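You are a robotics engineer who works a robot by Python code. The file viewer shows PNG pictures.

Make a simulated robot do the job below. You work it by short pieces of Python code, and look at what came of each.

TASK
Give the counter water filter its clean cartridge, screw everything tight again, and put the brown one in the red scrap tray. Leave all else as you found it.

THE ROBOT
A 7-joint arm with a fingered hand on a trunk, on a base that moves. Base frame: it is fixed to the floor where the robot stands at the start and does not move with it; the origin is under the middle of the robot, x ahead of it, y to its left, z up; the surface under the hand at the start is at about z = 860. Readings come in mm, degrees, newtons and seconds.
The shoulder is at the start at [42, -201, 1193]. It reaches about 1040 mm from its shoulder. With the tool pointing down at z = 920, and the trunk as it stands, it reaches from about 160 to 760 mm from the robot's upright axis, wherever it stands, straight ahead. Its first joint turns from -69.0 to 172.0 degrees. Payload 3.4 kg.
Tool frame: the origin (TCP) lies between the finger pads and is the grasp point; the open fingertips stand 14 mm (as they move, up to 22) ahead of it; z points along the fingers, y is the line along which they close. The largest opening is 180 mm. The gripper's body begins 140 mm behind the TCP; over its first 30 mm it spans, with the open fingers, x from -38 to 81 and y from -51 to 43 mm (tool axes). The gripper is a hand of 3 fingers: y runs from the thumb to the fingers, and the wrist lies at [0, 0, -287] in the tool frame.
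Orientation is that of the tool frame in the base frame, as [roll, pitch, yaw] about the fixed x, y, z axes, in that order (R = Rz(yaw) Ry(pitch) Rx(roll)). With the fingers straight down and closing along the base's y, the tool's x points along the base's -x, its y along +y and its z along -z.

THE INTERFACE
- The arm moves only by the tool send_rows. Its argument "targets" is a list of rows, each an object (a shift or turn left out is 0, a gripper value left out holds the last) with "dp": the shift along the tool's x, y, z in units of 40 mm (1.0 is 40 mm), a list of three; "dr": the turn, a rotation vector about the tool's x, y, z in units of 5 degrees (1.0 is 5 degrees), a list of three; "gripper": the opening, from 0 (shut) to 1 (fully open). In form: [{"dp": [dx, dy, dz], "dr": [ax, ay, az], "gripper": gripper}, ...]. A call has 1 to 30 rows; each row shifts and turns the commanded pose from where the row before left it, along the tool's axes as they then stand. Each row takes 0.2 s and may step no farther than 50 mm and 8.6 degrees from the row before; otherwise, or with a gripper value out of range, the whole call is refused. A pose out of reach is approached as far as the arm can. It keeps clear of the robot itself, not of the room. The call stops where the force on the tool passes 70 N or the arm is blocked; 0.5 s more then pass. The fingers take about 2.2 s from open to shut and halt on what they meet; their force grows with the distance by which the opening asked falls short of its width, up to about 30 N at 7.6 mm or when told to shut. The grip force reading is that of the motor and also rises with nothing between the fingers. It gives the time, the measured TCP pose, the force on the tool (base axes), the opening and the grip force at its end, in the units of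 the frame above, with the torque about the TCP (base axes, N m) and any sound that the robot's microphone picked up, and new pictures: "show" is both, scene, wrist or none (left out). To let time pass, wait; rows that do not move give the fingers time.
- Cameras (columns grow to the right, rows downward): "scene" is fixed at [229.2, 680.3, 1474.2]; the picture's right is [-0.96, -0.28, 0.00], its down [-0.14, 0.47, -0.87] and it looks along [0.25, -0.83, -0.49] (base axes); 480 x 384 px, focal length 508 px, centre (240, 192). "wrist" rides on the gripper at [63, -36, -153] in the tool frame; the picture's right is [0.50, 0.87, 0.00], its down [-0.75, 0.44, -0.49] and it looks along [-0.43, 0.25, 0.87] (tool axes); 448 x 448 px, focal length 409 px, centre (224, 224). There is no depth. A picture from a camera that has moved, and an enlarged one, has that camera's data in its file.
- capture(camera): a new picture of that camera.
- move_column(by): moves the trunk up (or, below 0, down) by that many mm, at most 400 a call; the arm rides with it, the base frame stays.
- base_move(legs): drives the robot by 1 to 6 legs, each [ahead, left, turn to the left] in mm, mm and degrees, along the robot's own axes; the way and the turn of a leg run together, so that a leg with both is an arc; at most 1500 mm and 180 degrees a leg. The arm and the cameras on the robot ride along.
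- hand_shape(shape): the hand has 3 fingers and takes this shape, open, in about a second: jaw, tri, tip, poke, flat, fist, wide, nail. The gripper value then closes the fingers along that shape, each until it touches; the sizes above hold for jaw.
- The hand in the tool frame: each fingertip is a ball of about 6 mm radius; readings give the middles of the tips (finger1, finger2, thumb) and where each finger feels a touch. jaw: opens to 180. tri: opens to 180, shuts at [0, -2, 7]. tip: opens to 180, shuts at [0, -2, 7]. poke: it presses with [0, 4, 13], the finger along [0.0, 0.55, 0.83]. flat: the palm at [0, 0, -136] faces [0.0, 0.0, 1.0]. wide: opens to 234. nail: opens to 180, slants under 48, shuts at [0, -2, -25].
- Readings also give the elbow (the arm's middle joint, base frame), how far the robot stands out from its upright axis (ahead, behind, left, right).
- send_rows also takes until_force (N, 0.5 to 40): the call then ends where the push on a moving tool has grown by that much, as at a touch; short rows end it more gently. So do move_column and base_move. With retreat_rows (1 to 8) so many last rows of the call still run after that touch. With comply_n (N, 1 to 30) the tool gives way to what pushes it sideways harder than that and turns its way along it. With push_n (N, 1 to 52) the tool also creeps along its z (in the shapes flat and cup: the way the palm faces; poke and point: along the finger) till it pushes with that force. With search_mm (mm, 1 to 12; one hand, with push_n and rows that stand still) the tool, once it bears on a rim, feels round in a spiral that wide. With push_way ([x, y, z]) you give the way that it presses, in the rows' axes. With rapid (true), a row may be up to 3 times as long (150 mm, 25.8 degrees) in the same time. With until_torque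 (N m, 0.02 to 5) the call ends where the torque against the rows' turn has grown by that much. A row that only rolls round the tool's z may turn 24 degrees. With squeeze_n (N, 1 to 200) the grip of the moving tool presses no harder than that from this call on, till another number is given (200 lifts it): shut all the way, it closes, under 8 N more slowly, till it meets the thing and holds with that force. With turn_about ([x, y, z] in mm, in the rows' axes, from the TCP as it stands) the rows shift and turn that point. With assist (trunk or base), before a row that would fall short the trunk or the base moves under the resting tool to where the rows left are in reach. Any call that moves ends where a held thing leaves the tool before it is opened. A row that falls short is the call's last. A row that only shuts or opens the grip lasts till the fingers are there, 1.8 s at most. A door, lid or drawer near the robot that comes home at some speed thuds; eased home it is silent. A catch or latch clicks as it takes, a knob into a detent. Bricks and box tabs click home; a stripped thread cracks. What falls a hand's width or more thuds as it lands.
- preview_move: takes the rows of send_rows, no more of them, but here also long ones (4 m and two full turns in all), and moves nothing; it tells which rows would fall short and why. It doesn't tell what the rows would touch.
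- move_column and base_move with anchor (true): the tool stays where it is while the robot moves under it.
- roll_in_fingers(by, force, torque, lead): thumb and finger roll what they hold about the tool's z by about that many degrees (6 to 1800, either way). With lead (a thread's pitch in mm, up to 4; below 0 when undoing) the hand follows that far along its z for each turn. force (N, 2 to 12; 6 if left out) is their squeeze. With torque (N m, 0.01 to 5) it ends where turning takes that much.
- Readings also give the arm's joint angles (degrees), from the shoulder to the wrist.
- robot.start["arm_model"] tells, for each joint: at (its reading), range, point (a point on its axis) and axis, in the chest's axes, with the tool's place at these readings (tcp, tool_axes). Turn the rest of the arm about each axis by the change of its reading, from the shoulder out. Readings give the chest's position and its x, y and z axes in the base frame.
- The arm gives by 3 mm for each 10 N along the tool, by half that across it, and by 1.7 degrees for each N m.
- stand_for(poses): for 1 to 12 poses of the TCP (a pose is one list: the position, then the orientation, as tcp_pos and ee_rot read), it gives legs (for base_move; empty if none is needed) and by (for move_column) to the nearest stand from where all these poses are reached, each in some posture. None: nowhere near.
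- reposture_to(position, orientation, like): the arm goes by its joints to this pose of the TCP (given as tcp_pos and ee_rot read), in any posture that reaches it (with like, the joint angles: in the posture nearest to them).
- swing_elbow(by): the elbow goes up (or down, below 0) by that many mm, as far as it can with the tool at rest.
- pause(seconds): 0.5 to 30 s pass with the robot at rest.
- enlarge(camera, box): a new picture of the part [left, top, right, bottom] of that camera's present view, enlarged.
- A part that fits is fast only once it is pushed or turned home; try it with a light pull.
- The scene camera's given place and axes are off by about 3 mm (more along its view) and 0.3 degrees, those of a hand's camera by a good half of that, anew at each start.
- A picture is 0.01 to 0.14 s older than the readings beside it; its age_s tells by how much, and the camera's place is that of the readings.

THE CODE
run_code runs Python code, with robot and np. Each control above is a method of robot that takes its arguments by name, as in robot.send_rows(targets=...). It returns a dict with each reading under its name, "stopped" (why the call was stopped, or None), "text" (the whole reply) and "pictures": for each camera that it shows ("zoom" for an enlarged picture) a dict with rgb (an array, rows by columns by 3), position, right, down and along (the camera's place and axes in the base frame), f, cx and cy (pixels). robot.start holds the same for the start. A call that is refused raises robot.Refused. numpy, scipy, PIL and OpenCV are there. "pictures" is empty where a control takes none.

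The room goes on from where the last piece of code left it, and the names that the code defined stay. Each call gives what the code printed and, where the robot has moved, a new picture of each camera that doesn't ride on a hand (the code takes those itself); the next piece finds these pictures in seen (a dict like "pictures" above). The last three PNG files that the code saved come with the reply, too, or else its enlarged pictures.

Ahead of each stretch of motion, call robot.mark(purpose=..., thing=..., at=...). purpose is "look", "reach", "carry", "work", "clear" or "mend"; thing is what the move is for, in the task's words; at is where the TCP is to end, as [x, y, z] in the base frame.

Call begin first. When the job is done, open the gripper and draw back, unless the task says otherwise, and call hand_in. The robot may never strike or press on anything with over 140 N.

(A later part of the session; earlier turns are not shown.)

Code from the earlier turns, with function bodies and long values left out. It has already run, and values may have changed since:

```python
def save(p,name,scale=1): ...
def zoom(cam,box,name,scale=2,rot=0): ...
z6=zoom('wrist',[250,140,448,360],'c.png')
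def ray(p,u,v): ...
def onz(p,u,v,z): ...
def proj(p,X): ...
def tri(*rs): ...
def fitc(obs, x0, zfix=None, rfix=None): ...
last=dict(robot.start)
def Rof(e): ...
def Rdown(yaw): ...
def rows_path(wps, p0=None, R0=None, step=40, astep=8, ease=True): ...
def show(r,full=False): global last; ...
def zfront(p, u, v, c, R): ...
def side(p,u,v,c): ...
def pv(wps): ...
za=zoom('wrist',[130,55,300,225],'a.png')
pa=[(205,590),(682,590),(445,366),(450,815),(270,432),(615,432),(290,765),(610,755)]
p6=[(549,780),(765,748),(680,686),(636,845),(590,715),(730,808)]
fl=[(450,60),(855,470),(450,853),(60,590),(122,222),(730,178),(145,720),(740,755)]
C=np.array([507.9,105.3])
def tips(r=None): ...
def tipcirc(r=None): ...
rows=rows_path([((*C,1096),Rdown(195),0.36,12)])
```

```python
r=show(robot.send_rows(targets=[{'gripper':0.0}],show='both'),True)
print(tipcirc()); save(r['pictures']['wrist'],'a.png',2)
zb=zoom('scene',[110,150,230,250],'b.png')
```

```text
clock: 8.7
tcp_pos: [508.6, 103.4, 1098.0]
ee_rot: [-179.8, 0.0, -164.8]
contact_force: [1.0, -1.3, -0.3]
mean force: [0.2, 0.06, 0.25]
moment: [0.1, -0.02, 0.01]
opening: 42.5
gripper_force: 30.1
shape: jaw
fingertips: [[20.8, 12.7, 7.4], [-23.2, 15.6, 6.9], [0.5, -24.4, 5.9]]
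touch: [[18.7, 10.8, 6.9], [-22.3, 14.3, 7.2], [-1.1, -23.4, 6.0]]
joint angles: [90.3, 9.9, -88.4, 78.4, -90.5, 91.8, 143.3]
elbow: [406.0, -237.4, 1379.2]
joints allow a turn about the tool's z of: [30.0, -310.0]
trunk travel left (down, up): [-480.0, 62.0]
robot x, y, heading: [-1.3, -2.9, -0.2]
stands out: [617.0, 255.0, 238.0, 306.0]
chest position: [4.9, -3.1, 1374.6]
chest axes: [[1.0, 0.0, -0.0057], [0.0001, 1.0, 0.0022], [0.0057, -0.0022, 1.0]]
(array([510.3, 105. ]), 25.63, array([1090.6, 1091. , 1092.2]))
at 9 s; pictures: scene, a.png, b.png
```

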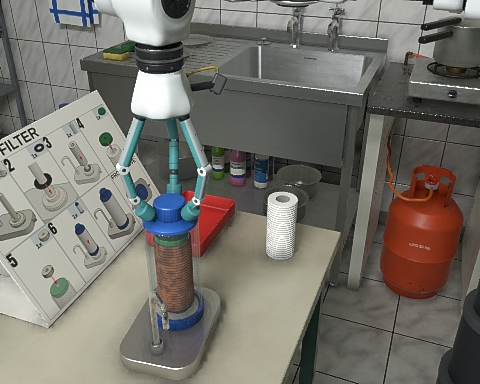

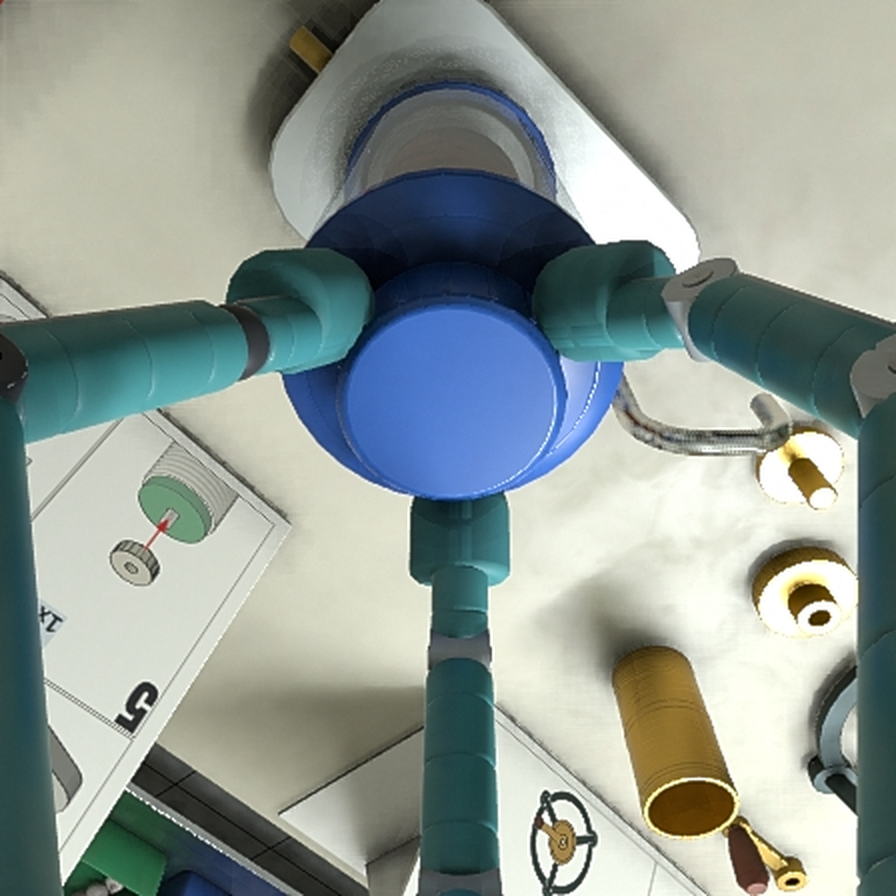

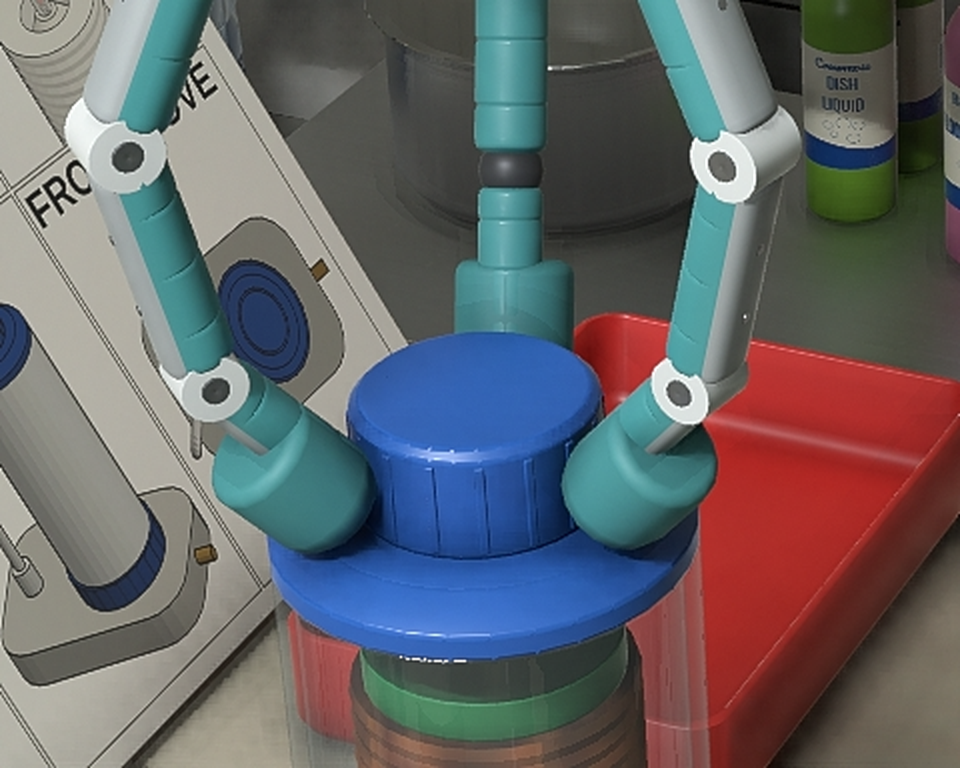

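```python
zk0=zoom('wrist',[150,130,300,280],'c.png')
zs0=zoom('scene',[110,280,240,384],'b.png')
robot.mark(purpose='work',thing='filter housing',at=[508.6,104,1098])
def roll(deg,step,pitch=0.0,**kw):
    n=int(np.ceil(abs(deg)/step)); a=deg/n
    return [{'dr':[0,0,a/5],'dp':[0,0,pitch*a/360/40]} for i in range(n)]
r=show(robot.send_rows(targets=roll(-40,5,3)),True)
print(tipcirc())
zs=zoom('scene',[110,280,240,384],'a.png')
```

```text
clock: 11.0
tcp_pos: [512.3, 104.7, 1097.8]
ee_rot: [-179.8, 0.0, -125.1]
contact_force: [4.0, 1.3, 0.4]
moment: [-0.03, 0.0, 0.1]
opening: 43.2
gripper_force: 30.1
shape: jaw
fingertips: [[25.3, 8.3, 6.6], [-19.7, 17.9, 5.8], [0.4, -25.4, 5.7]]
touch: [[22.2, 7.9, 7.0], [-17.8, 16.2, 6.0], [-0.6, -23.5, 6.7]]
joint angles: [90.4, 10.2, -88.3, 78.7, -90.5, 91.7, 103.6]
elbow: [404.8, -236.6, 1378.9]
joints allow a turn about the tool's z of: [70.0, -270.0]
trunk travel left (down, up): [-480.0, 62.0]
robot x, y, heading: [-1.2, -2.8, -0.2]
stands out: [618.0, 255.0, 237.0, 307.0]
chest position: [7.0, -1.5, 1373.7]
chest axes: [[1.0, 0.0001, -0.0066], [-0.0001, 1.0, 0.0013], [0.0066, -0.0013, 1.0]]
(array([511.6, 105. ]), 26.21, array([1091.2, 1091.9, 1092.2]))
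at 11 s; pictures: scene, c.png, b.png, a.png
```

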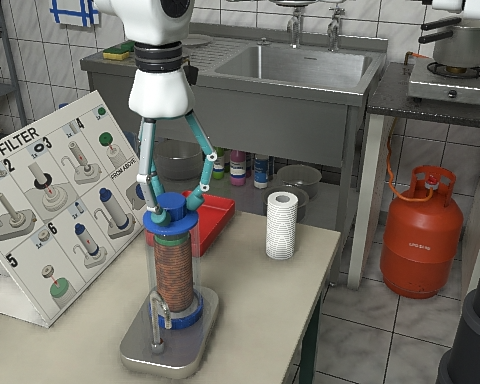

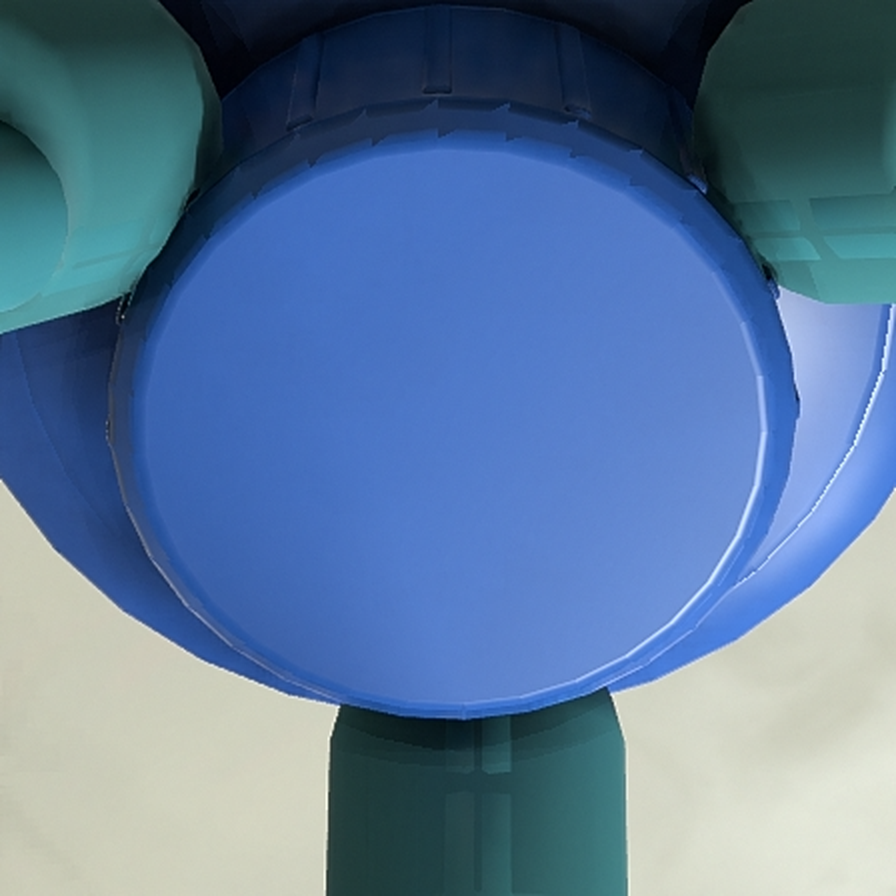

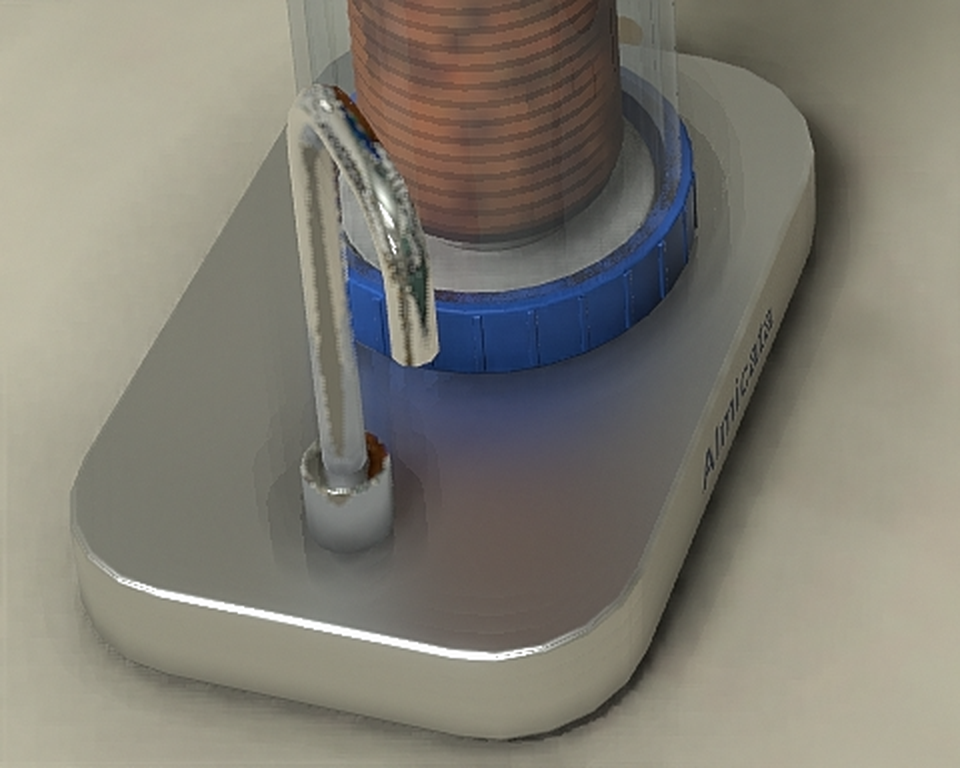

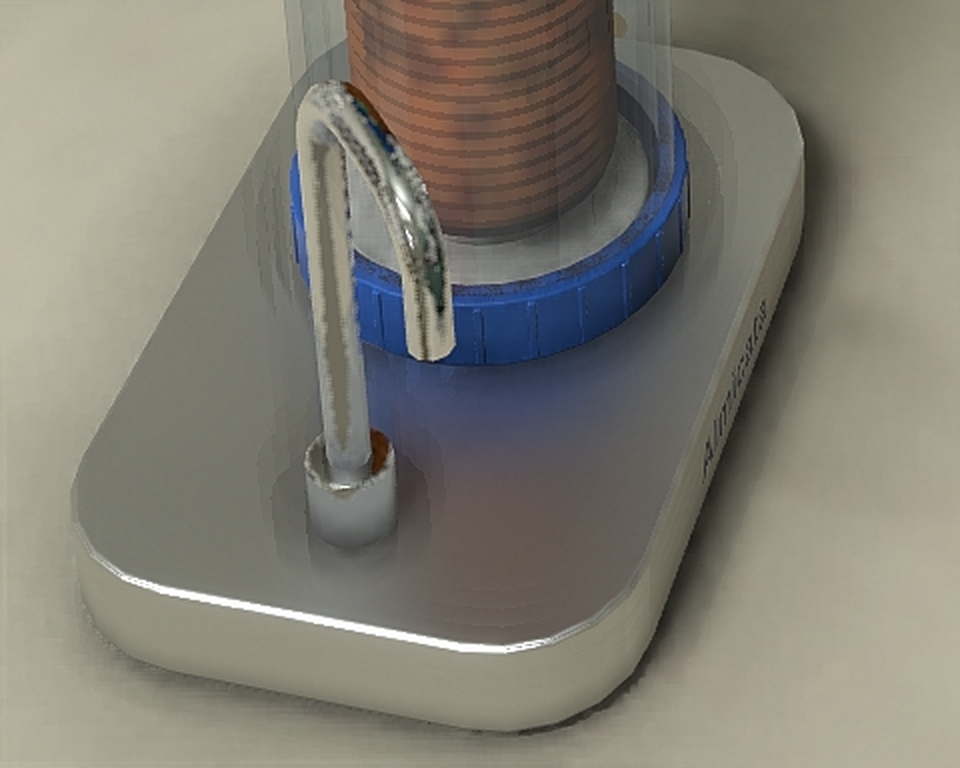

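```python
zk1=zoom('wrist',[150,130,300,280],'a.png')
zs1=zoom('scene',[125,185,225,265],'b.png')
r=robot.capture(camera='wrist'); save(r['pictures']['wrist'],'c.png',2)
```

```text
at 11 s; pictures: a.png, b.png, c.png
```

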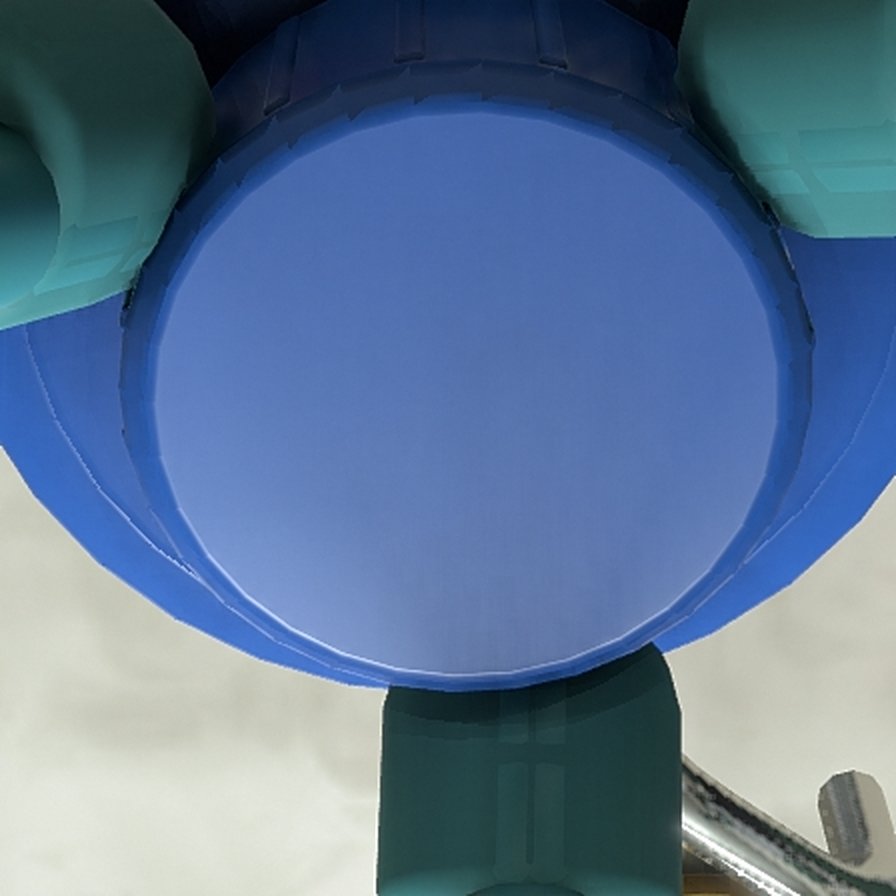

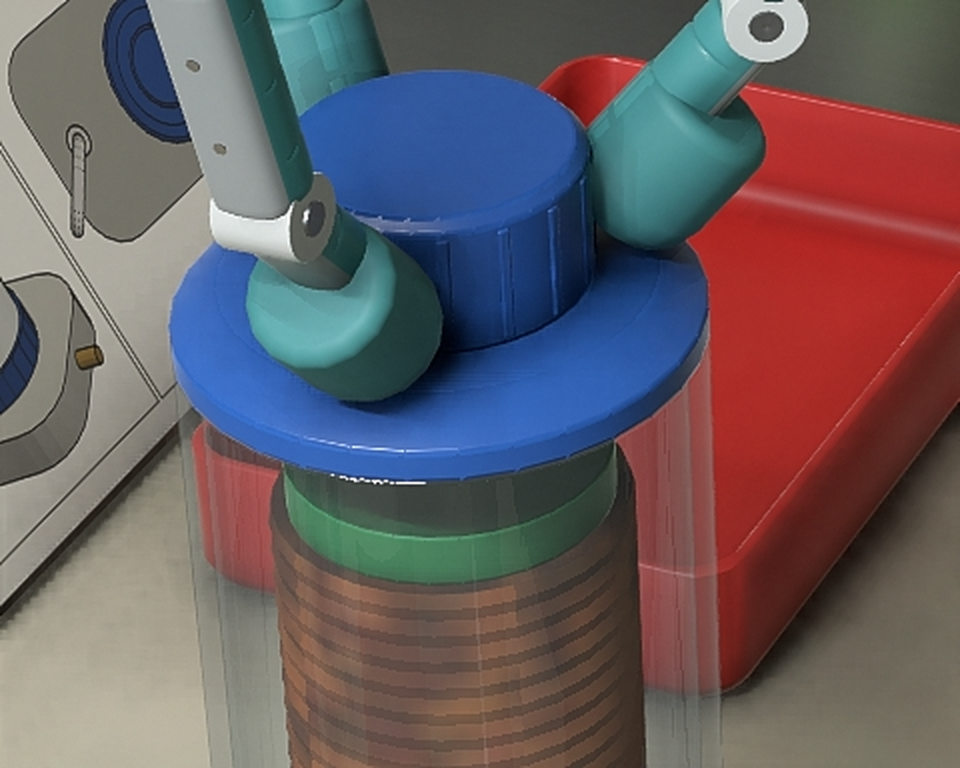

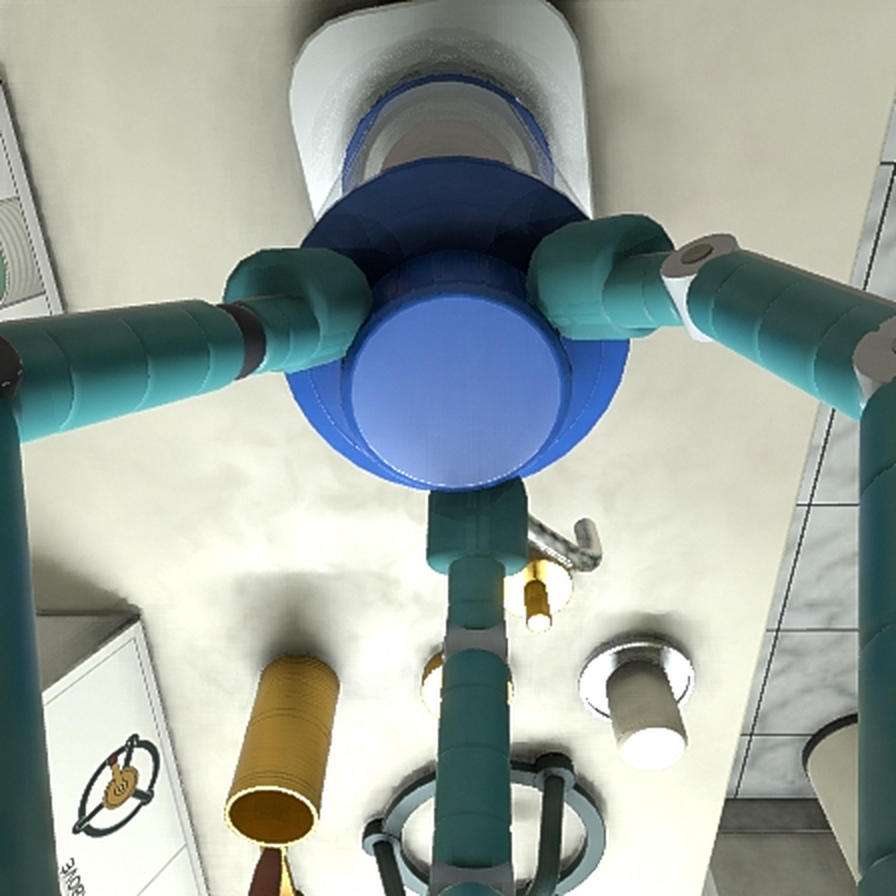

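```python
k0=fitc([(zk0,[(147,420),(762,420),(455,148),(460,703),(225,235),(685,235),(240,635),(665,640)])],[506,104,1101,22],rfix=21.2)
k1=fitc([(zk1,[(157,395),(779,395),(470,112),(470,675),(245,193),(700,200),(250,606),(690,600)])],[506,104,1101,22],rfix=21.2)
print(k0,k1)
def intool(P,r=None):
    r=r or last; return Rof(r['ee_rot']).inv().apply(np.array(P)-np.array(r['tcp_pos']))
print(intool(k1[0][:3]))
print(Rof([-179.8,0,-164.8]).inv().apply(k0[0][:3]-np.array([508.6,103.4,1098.0])))
print(robot.pause(seconds=0.5)['text'])
```

```text
(array([ 509. ,  105.9, 1100.8,   22. ]), array([-0.3, -0.3, -0. , -0.3,  0.2,  0.1,  0.3,  0.4])) (array([ 508.3,  104.7, 1102.8,   22. ]), array([-0.3, -0.2, -0. , -0.3,  0.1,  0.1,  0.3,  0.3]))
[ 2.3  3.2 -5. ]
[-1.   2.3 -2.8]
clock: 11.5
tcp_pos: [509.7, 101.9, 1097.1]
ee_rot: [180.0, 0.0, -125.1]
contact_force: [4.1, -1.3, -0.7]
mean force: [3.94, -0.1, 0.02]
moment: [0.02, 0.01, 0.03]
opening: 43.7
gripper_force: 29.9
shape: jaw
fingertips: [[19.9, 12.7, 6.1], [-26.3, 13.2, 7.0], [0.5, -27.1, 5.8]]
touch: [[17.0, 11.0, 6.1], [-23.6, 12.1, 7.7], [0.7, -24.6, 6.9]]
joint angles: [90.3, 10.3, -88.3, 78.7, -90.5, 91.7, 103.5]
elbow: [405.7, -240.3, 1375.3]
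trunk travel left (down, up): [-480.0, 62.0]
robot x, y, heading: [-1.3, -3.0, -0.2]
stands out: [618.0, 255.0, 238.0, 309.0]
chest position: [7.5, -2.7, 1374.2]
chest axes: [[1.0, -0.0001, -0.0065], [0.0001, 1.0, 0.002], [0.0065, -0.002, 1.0]]
at 12 s; pictures: scene
```

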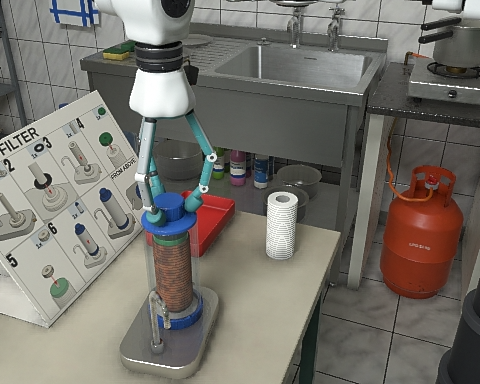

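```python
last=robot.pause(seconds=0.5); show(last); print(last['mean force'], tipcirc())
zk2=zoom('wrist',[150,130,300,280],'a.png')
zs1=zoom('scene',[125,185,225,265],'b.png')
zs=zoom('scene',[110,280,240,384],'c.png')
```

```text
{'stopped': None, 'clock': 12.0, 'tcp_pos': [509.7, 102.0, 1097.1], 'ee_rot': [-179.9, 0.0, -125.2], 'contact_force': [4.2, -1.7, 0.4], 'moment': [0.0, -0.01, 0.0], 'opening': 43.7, 'gripper_force': 30.1, 'fingertips': [[19.8, 11.9, 6.1], [-26.0, 14.0, 6.7], [0.5, -27.1, 5.8]], 'joint angles': [90.3, 10.2, -88.3, 78.7, -90.5, 91.7, 103.6]} {'mean force': [3.61, -1.37, 0.17], 'touch': [[16.7, 11.4, 5.7], [-24.0, 12.3, 6.6], [0.7, -24.0, 6.9]]}
[3.61, -1.37, 0.17] (array([512.5, 104.6]), 26.7, array([1091. , 1090.4, 1091.3]))
at 12 s; pictures: scene, a.png, b.png, c.png
```

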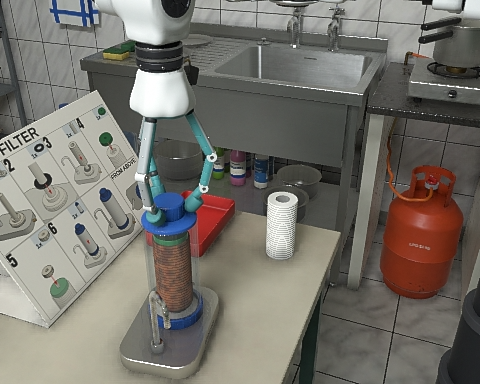

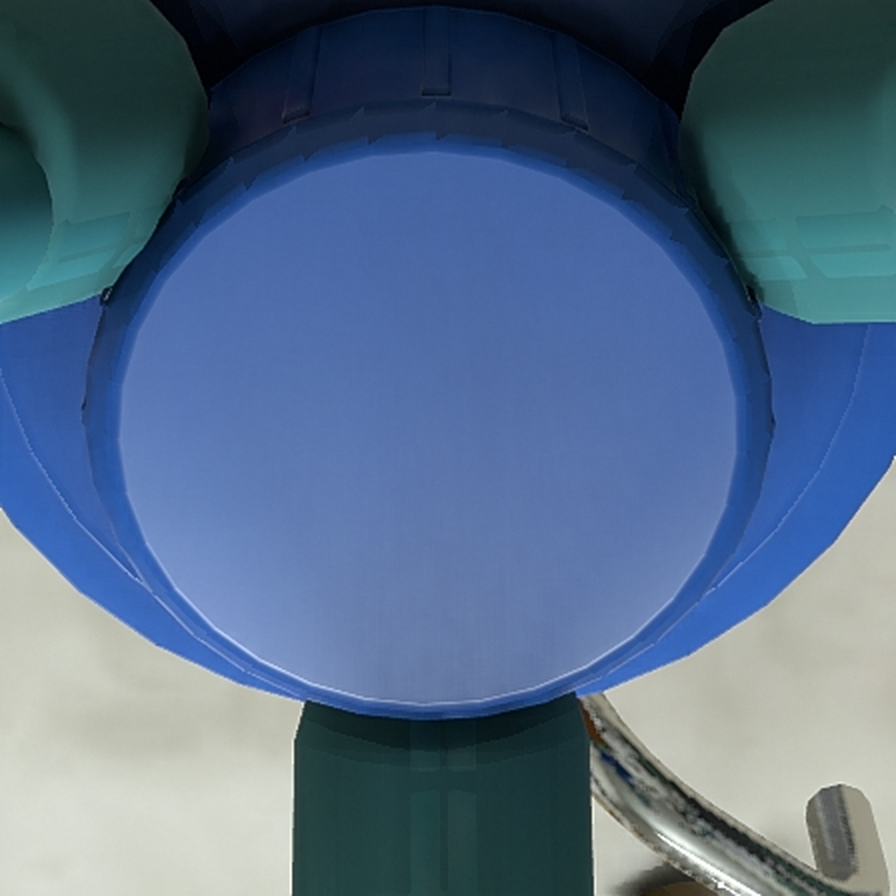

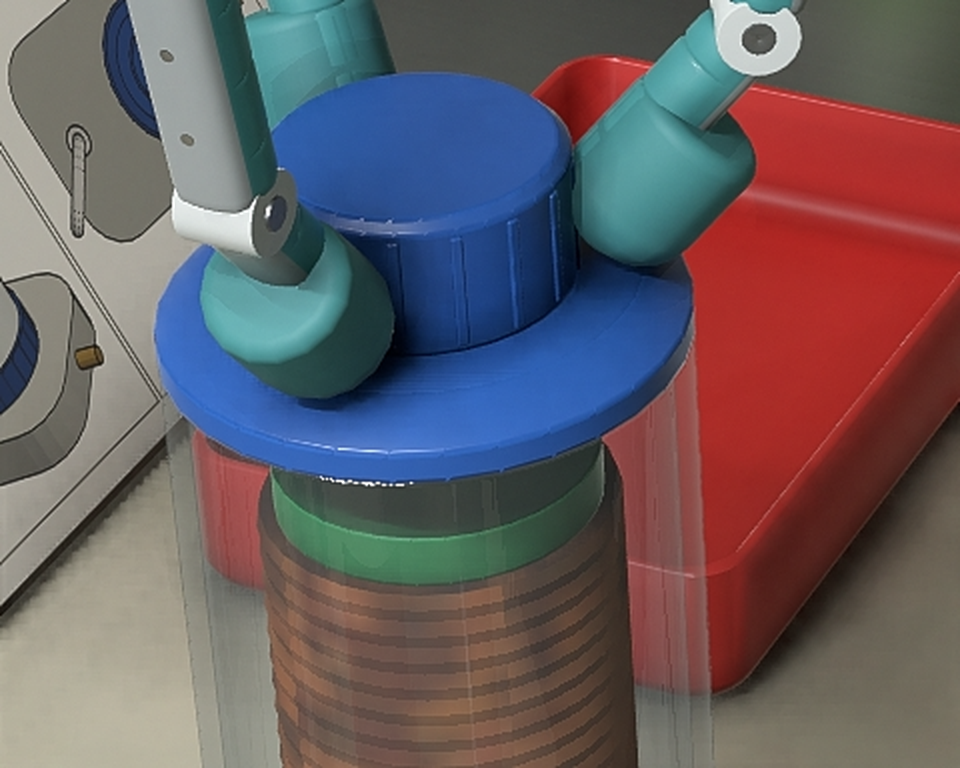

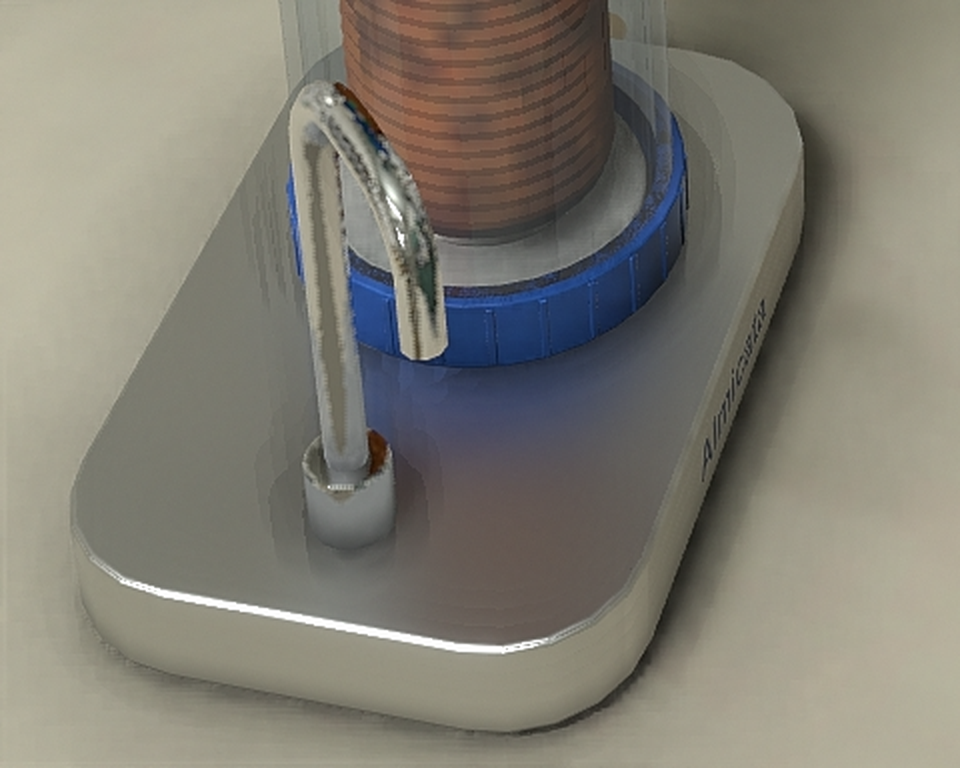

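```python
def shift(d,r=None):
    r=r or last; return {'dp':(Rof(r['ee_rot']).inv().apply(np.array(d,float))/40).tolist()}
def st(r):
    global last; last=r
    print('stop',r['stopped'],'t',r['clock'],'p',r['tcp_pos'],'rot',r['ee_rot'],'F',r.get('mean force',r['contact_force']),'M',r['moment'],'open',r['opening'],r['gripper_force'],'j7',r['joint angles'][6])
    for l in r['text'].split('\n'):
        if not any(l.startswith(k) for k in ['clock','tcp_pos','ee_rot','contact_force','mean force','moment','opening','gripper_force','shape','fingertips','touch','joint','elbow','trunk','robot x','stands','chest']): print('  >',l)
    return r
e0=[-2,1.1,0]
rows=[shift([1.6,-0.6,0])]+roll(-132,12,3)+[{},{}]
r=st(robot.send_rows(targets=rows,turn_about=e0)); print(tipcirc(),r['fingertips'])
zs=zoom('scene',[110,280,240,384],'a.png')
zk3=zoom('wrist',[150,130,300,280],'b.png')
```

```text
stop None t 15.2 p [515.1, 104.3, 1099.5] rot [179.5, 0.0, 7.1] F [4.36, -2.95, -0.03] M [-0.01, -0.06, -0.04] open 43.1 29.7 j7 -29.3
(array([512.2, 103.5]), 26.64, array([1092.9, 1092.4, 1092.9])) [[20.8, 12.3, 6.7], [-25.1, 15.2, 7.2], [0.4, -26.1, 6.4]]
at 15 s; pictures: scene, a.png, b.png
```

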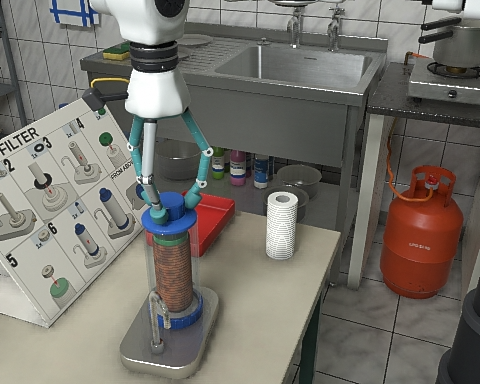

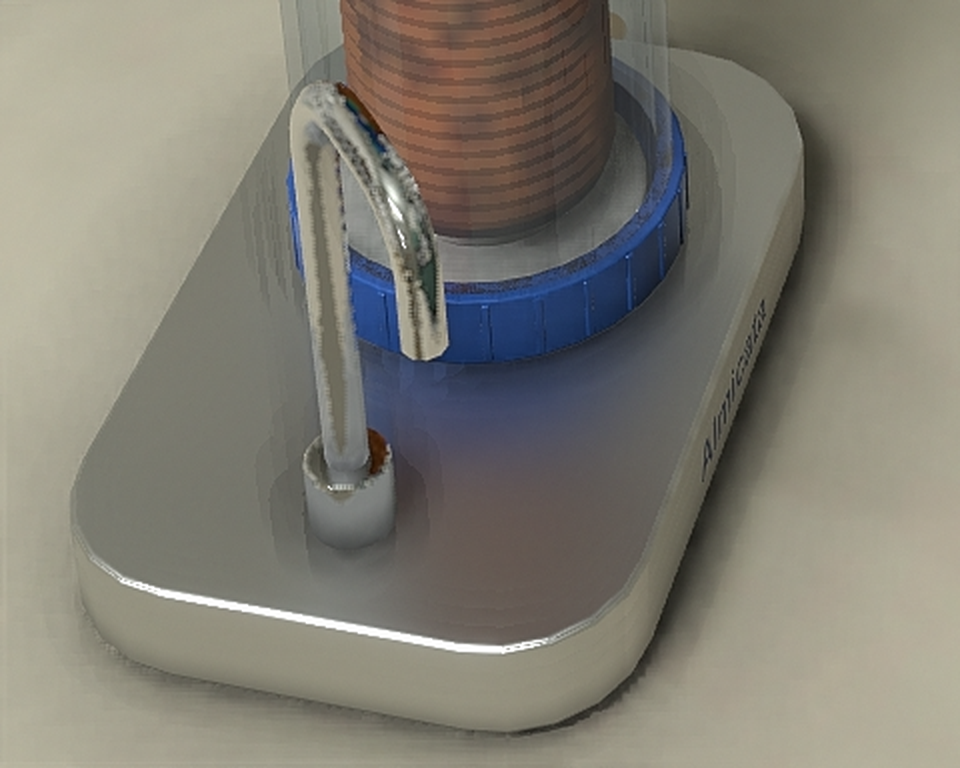

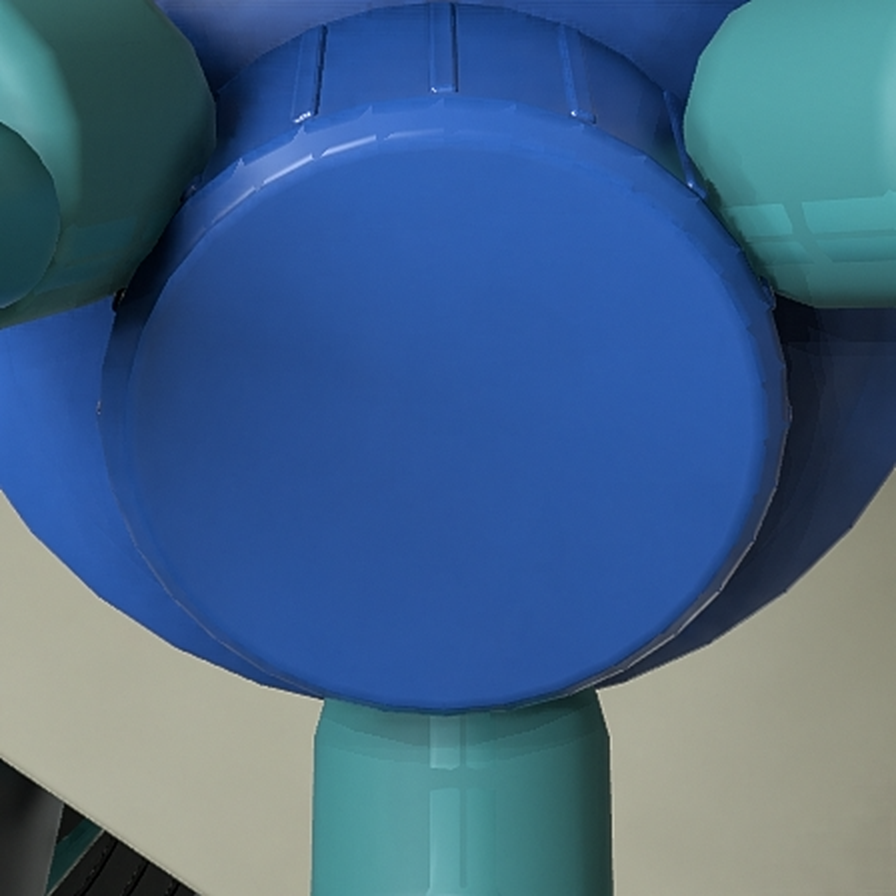

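```python
rows=[shift([0.6,-0.6,0])]+roll(-128,16,3)+[{},{},{}]
r=st(robot.send_rows(targets=rows,turn_about=e0)); print(tipcirc(),r['fingertips'])
zs=zoom('scene',[110,280,240,384],'a.png')
zk3=zoom('wrist',[150,130,300,280],'b.png')
```

```text
stop None t 17.7 p [510.0, 106.7, 1100.3] rot [179.9, 0.1, 134.8] F [3.99, 1.3, -2.27] M [-0.02, -0.09, -0.06] open 43.2 29.8 j7 -156.2
(array([512.7, 104.3]), 26.61, array([1094.9, 1093.2, 1093.9])) [[19.8, 12.9, 5.4], [-26.1, 14.4, 7.2], [0.4, -26.1, 6.4]]
at 18 s; pictures: scene, a.png, b.png
```

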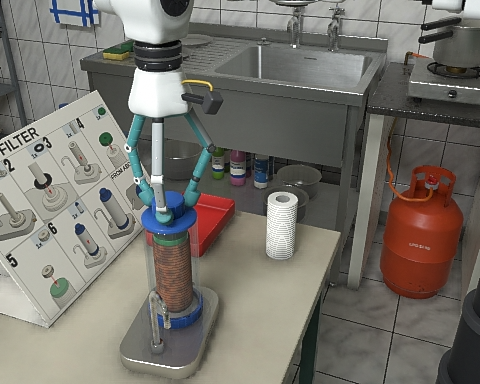

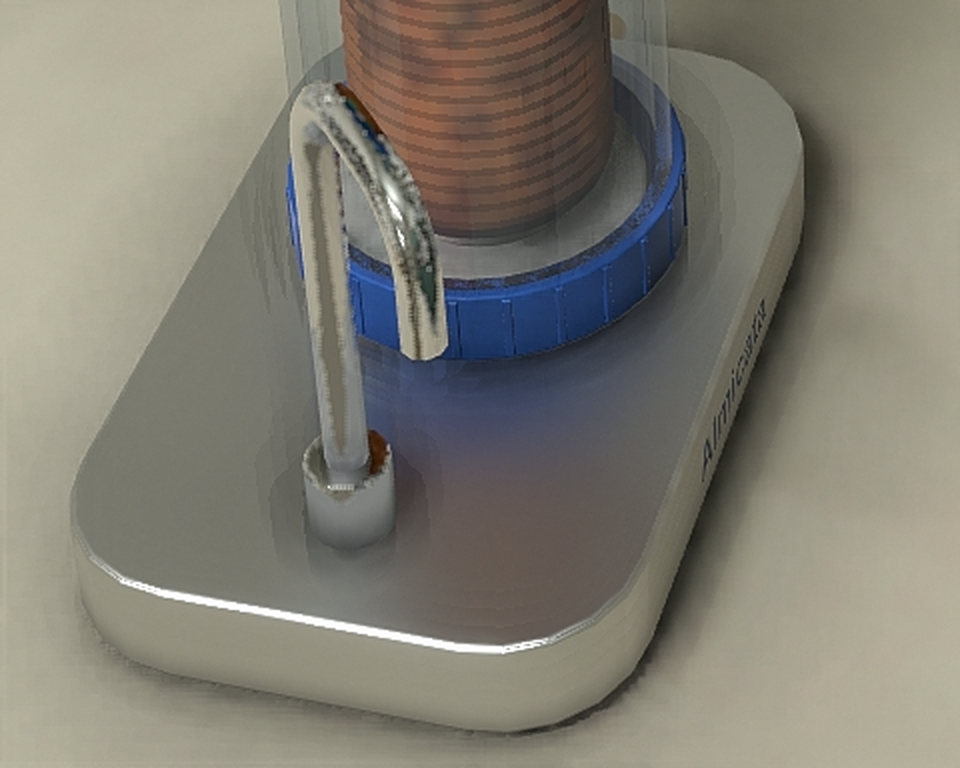

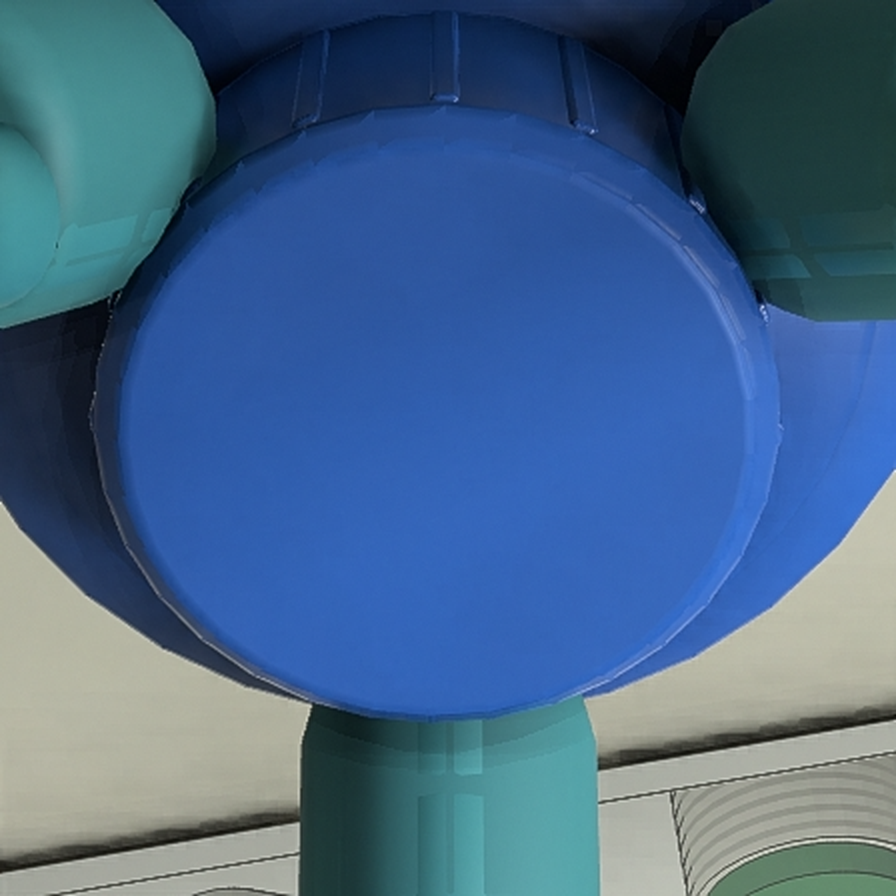

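```python
k3=fitc([(zk3,[(93,420),(779,420),(440,720),(190,625),(690,625),(110,330),(765,330)])],[506,104,1101,24],zfix=1101)
print(k3)
A=np.array([512.5,104.2])
d=np.r_[A-np.array(last['tcp_pos'][:2]),0]
rows=[{'gripper':0.34},dict(shift(d),dr=[0,0,1])]+roll(312,24)+[{},{}]
r=st(robot.send_rows(targets=rows)); print(tipcirc())
zk4=zoom('wrist',[150,130,300,280],'b.png')
```

```text
(array([ 512.5,  105.1, 1101. ,   23.7]), array([ 0.2, -0. , -0.1, -0.1,  0.2, -0.1, -0.1]))
stop None t 22.8 p [510.4, 101.5, 1100.1] rot [-179.7, -0.1, 177.9] F [0.13, 0.14, -0.11] M [0.02, -0.02, 0.01] open 60.4 0.1 j7 160.3
(array([510.8, 101.5]), 37.35, array([1093.4, 1091.9, 1093.7]))
at 23 s; pictures: scene, b.png
```

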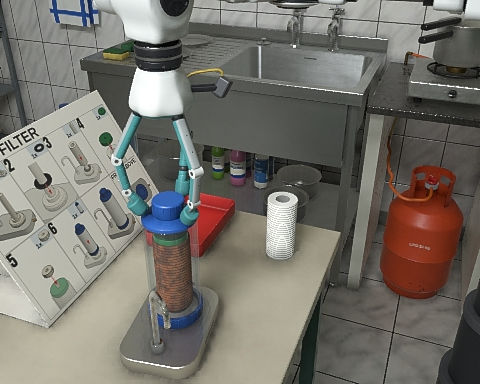

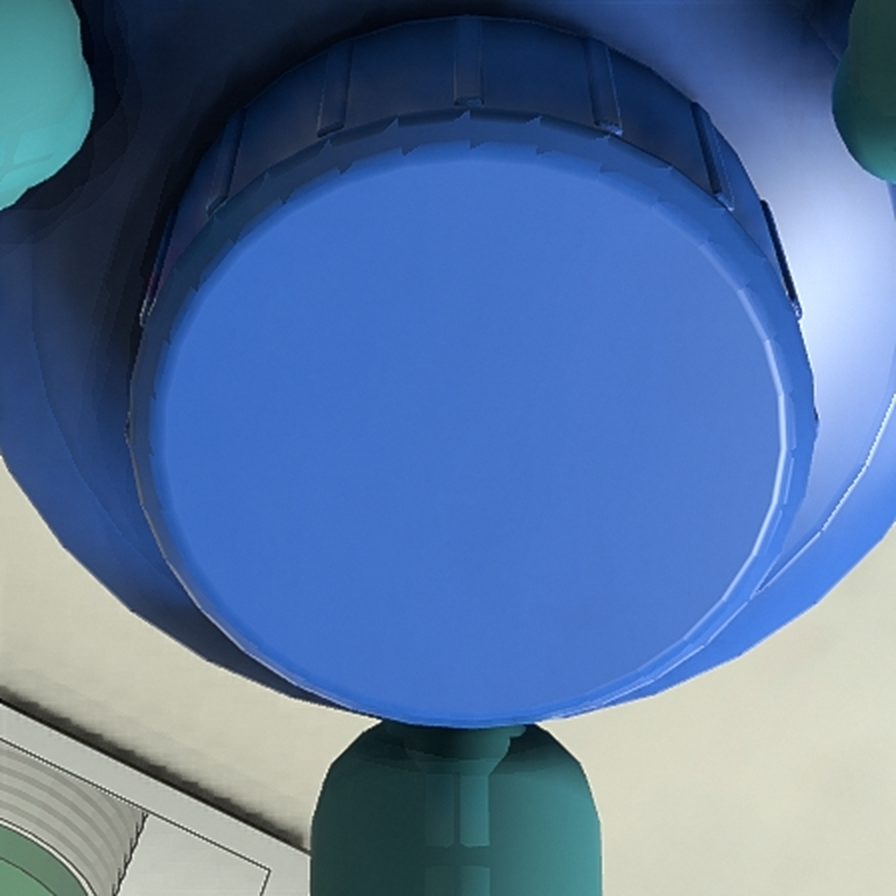

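```python
def knobfit(p,pts,R=21.2): return fitc([(p,pts)],[510,104,1101,22],rfix=R)[0]
print(knobfit(zk4,[(163,430),(783,430),(472,157),(472,712),(250,235),(700,240),(255,640),(690,645)]))
print(knobfit(zk2,[(121,430),(737,430),(430,152),(430,704),(208,230),(655,232),(215,635),(645,640)]))
A=np.array([512.0,104.3])
d=np.r_[A-np.array(last['tcp_pos'][:2]),0]
r=st(robot.send_rows(targets=[shift(d),{'gripper':0.0},{},{}])); print(tipcirc(),r['fingertips'])
```

```text
[ 510.4  105.3 1104.5   22. ]
[ 510.   105.2 1101.2   22. ]
stop None t 24.5 p [512.6, 105.1, 1100.0] rot [-179.8, -0.1, 177.9] F [-0.06, -1.42, 0.06] M [0.03, -0.03, -0.02] open 44.2 30.1 j7 160.0
(array([513.1, 105. ]), 26.91, array([1094.2, 1092.8, 1094. ])) [[22.9, 13.1, 5.8], [-22.8, 15.0, 7.1], [0.5, -27.0, 6.1]]
at 25 s; pictures: scene
```

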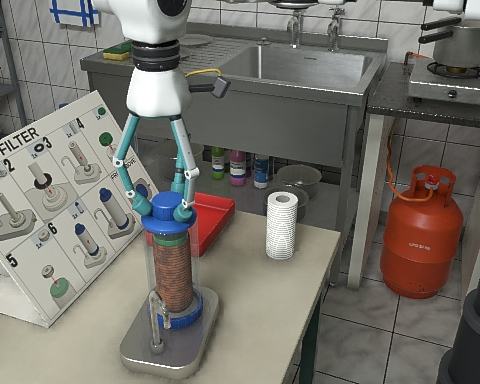

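```python
rows=[shift([0,-0.5,0])]+roll(-315,18,4.2)+[{},{},{}]
r=st(robot.send_rows(targets=rows,turn_about=[-0.4,0,0])); print(tipcirc(),r['fingertips'])
zs=zoom('scene',[110,280,240,384],'a.png')
zk5=zoom('wrist',[150,130,300,280],'b.png')
```

```text
stop None t 29.0 p [511.1, 104.5, 1102.9] rot [-180.0, 0.2, 133.1] F [-1.56, 0.08, -4.35] M [0.01, -0.05, -0.06] open 44.4 30.2 j7 -155.0
(array([511.7, 103.2]), 26.61, array([1097.2, 1095.7, 1096.8])) [[20.9, 14.1, 5.6], [-24.2, 13.2, 7.3], [0.5, -27.0, 6.1]]
at 29 s; pictures: scene, a.png, b.png
```

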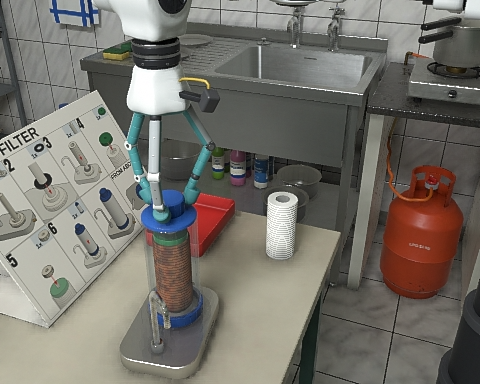

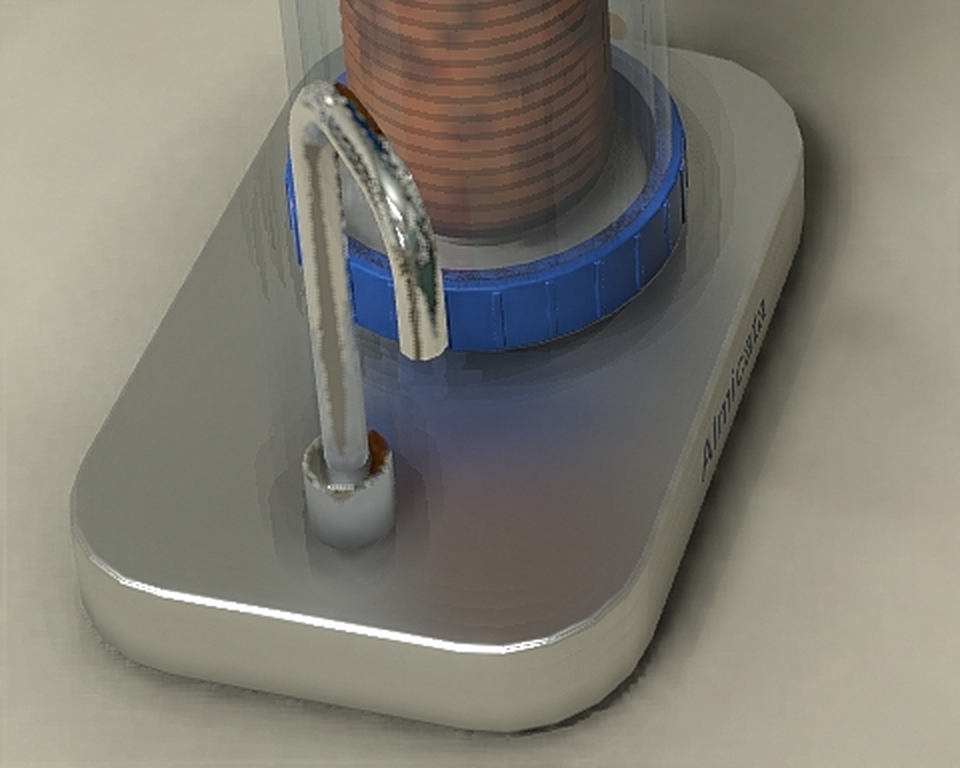

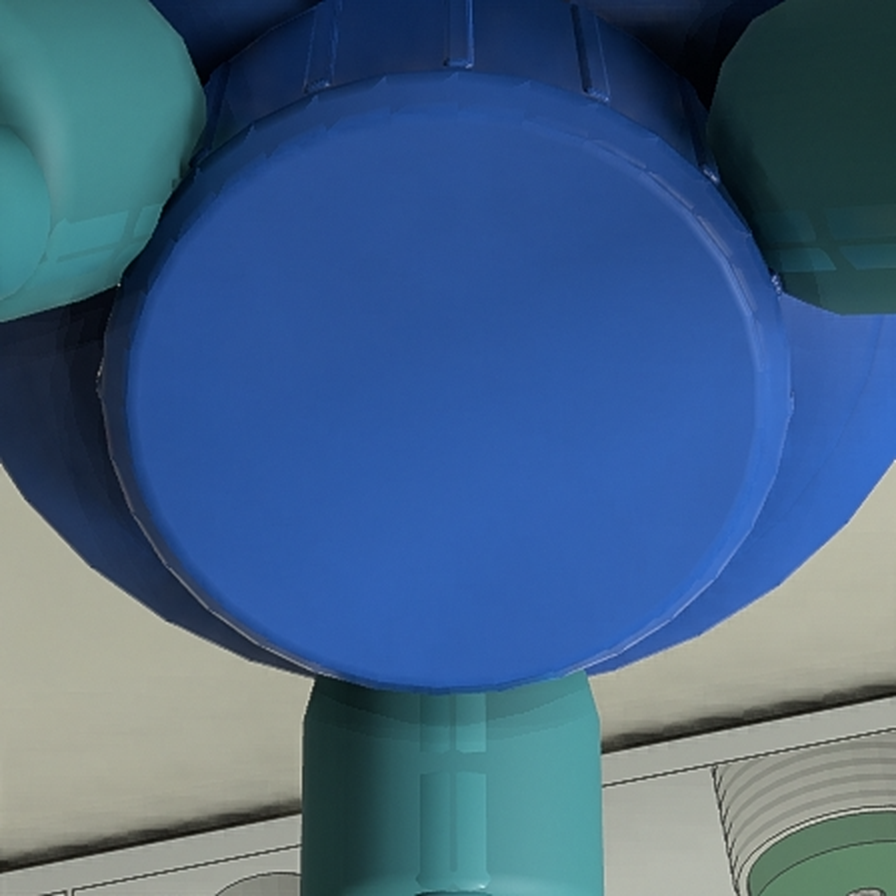

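```python
r=st(robot.send_rows(targets=[shift([0,0,1.0])]*4+[{},{}],until_force=4)); print(tipcirc(),r['fingertips'])
zs=zoom('scene',[110,280,240,384],'a.png')
```

```text
stop stopped in row 5: the force on the tool changed by as much as was asked; the commanded pose now lies on the row's line, as far along as the tool got t 30.5 p [511.3, 104.6, 1102.8] rot [180.0, 0.1, 132.9] F [-1.0, 0.7, -2.8] M [0.0, -0.01, -0.04] open 44.2 30.0 j7 -154.9
  > stopped in row 5: the force on the tool changed by as much as was asked; the commanded pose now lies on the row's line, as far along as the tool got
(array([511.9, 103.4]), 26.68, array([1096.7, 1095.5, 1096.7])) [[21.9, 12.9, 6.1], [-24.2, 13.2, 7.3], [0.5, -27.0, 6.1]]
at 30 s; pictures: scene, a.png
```

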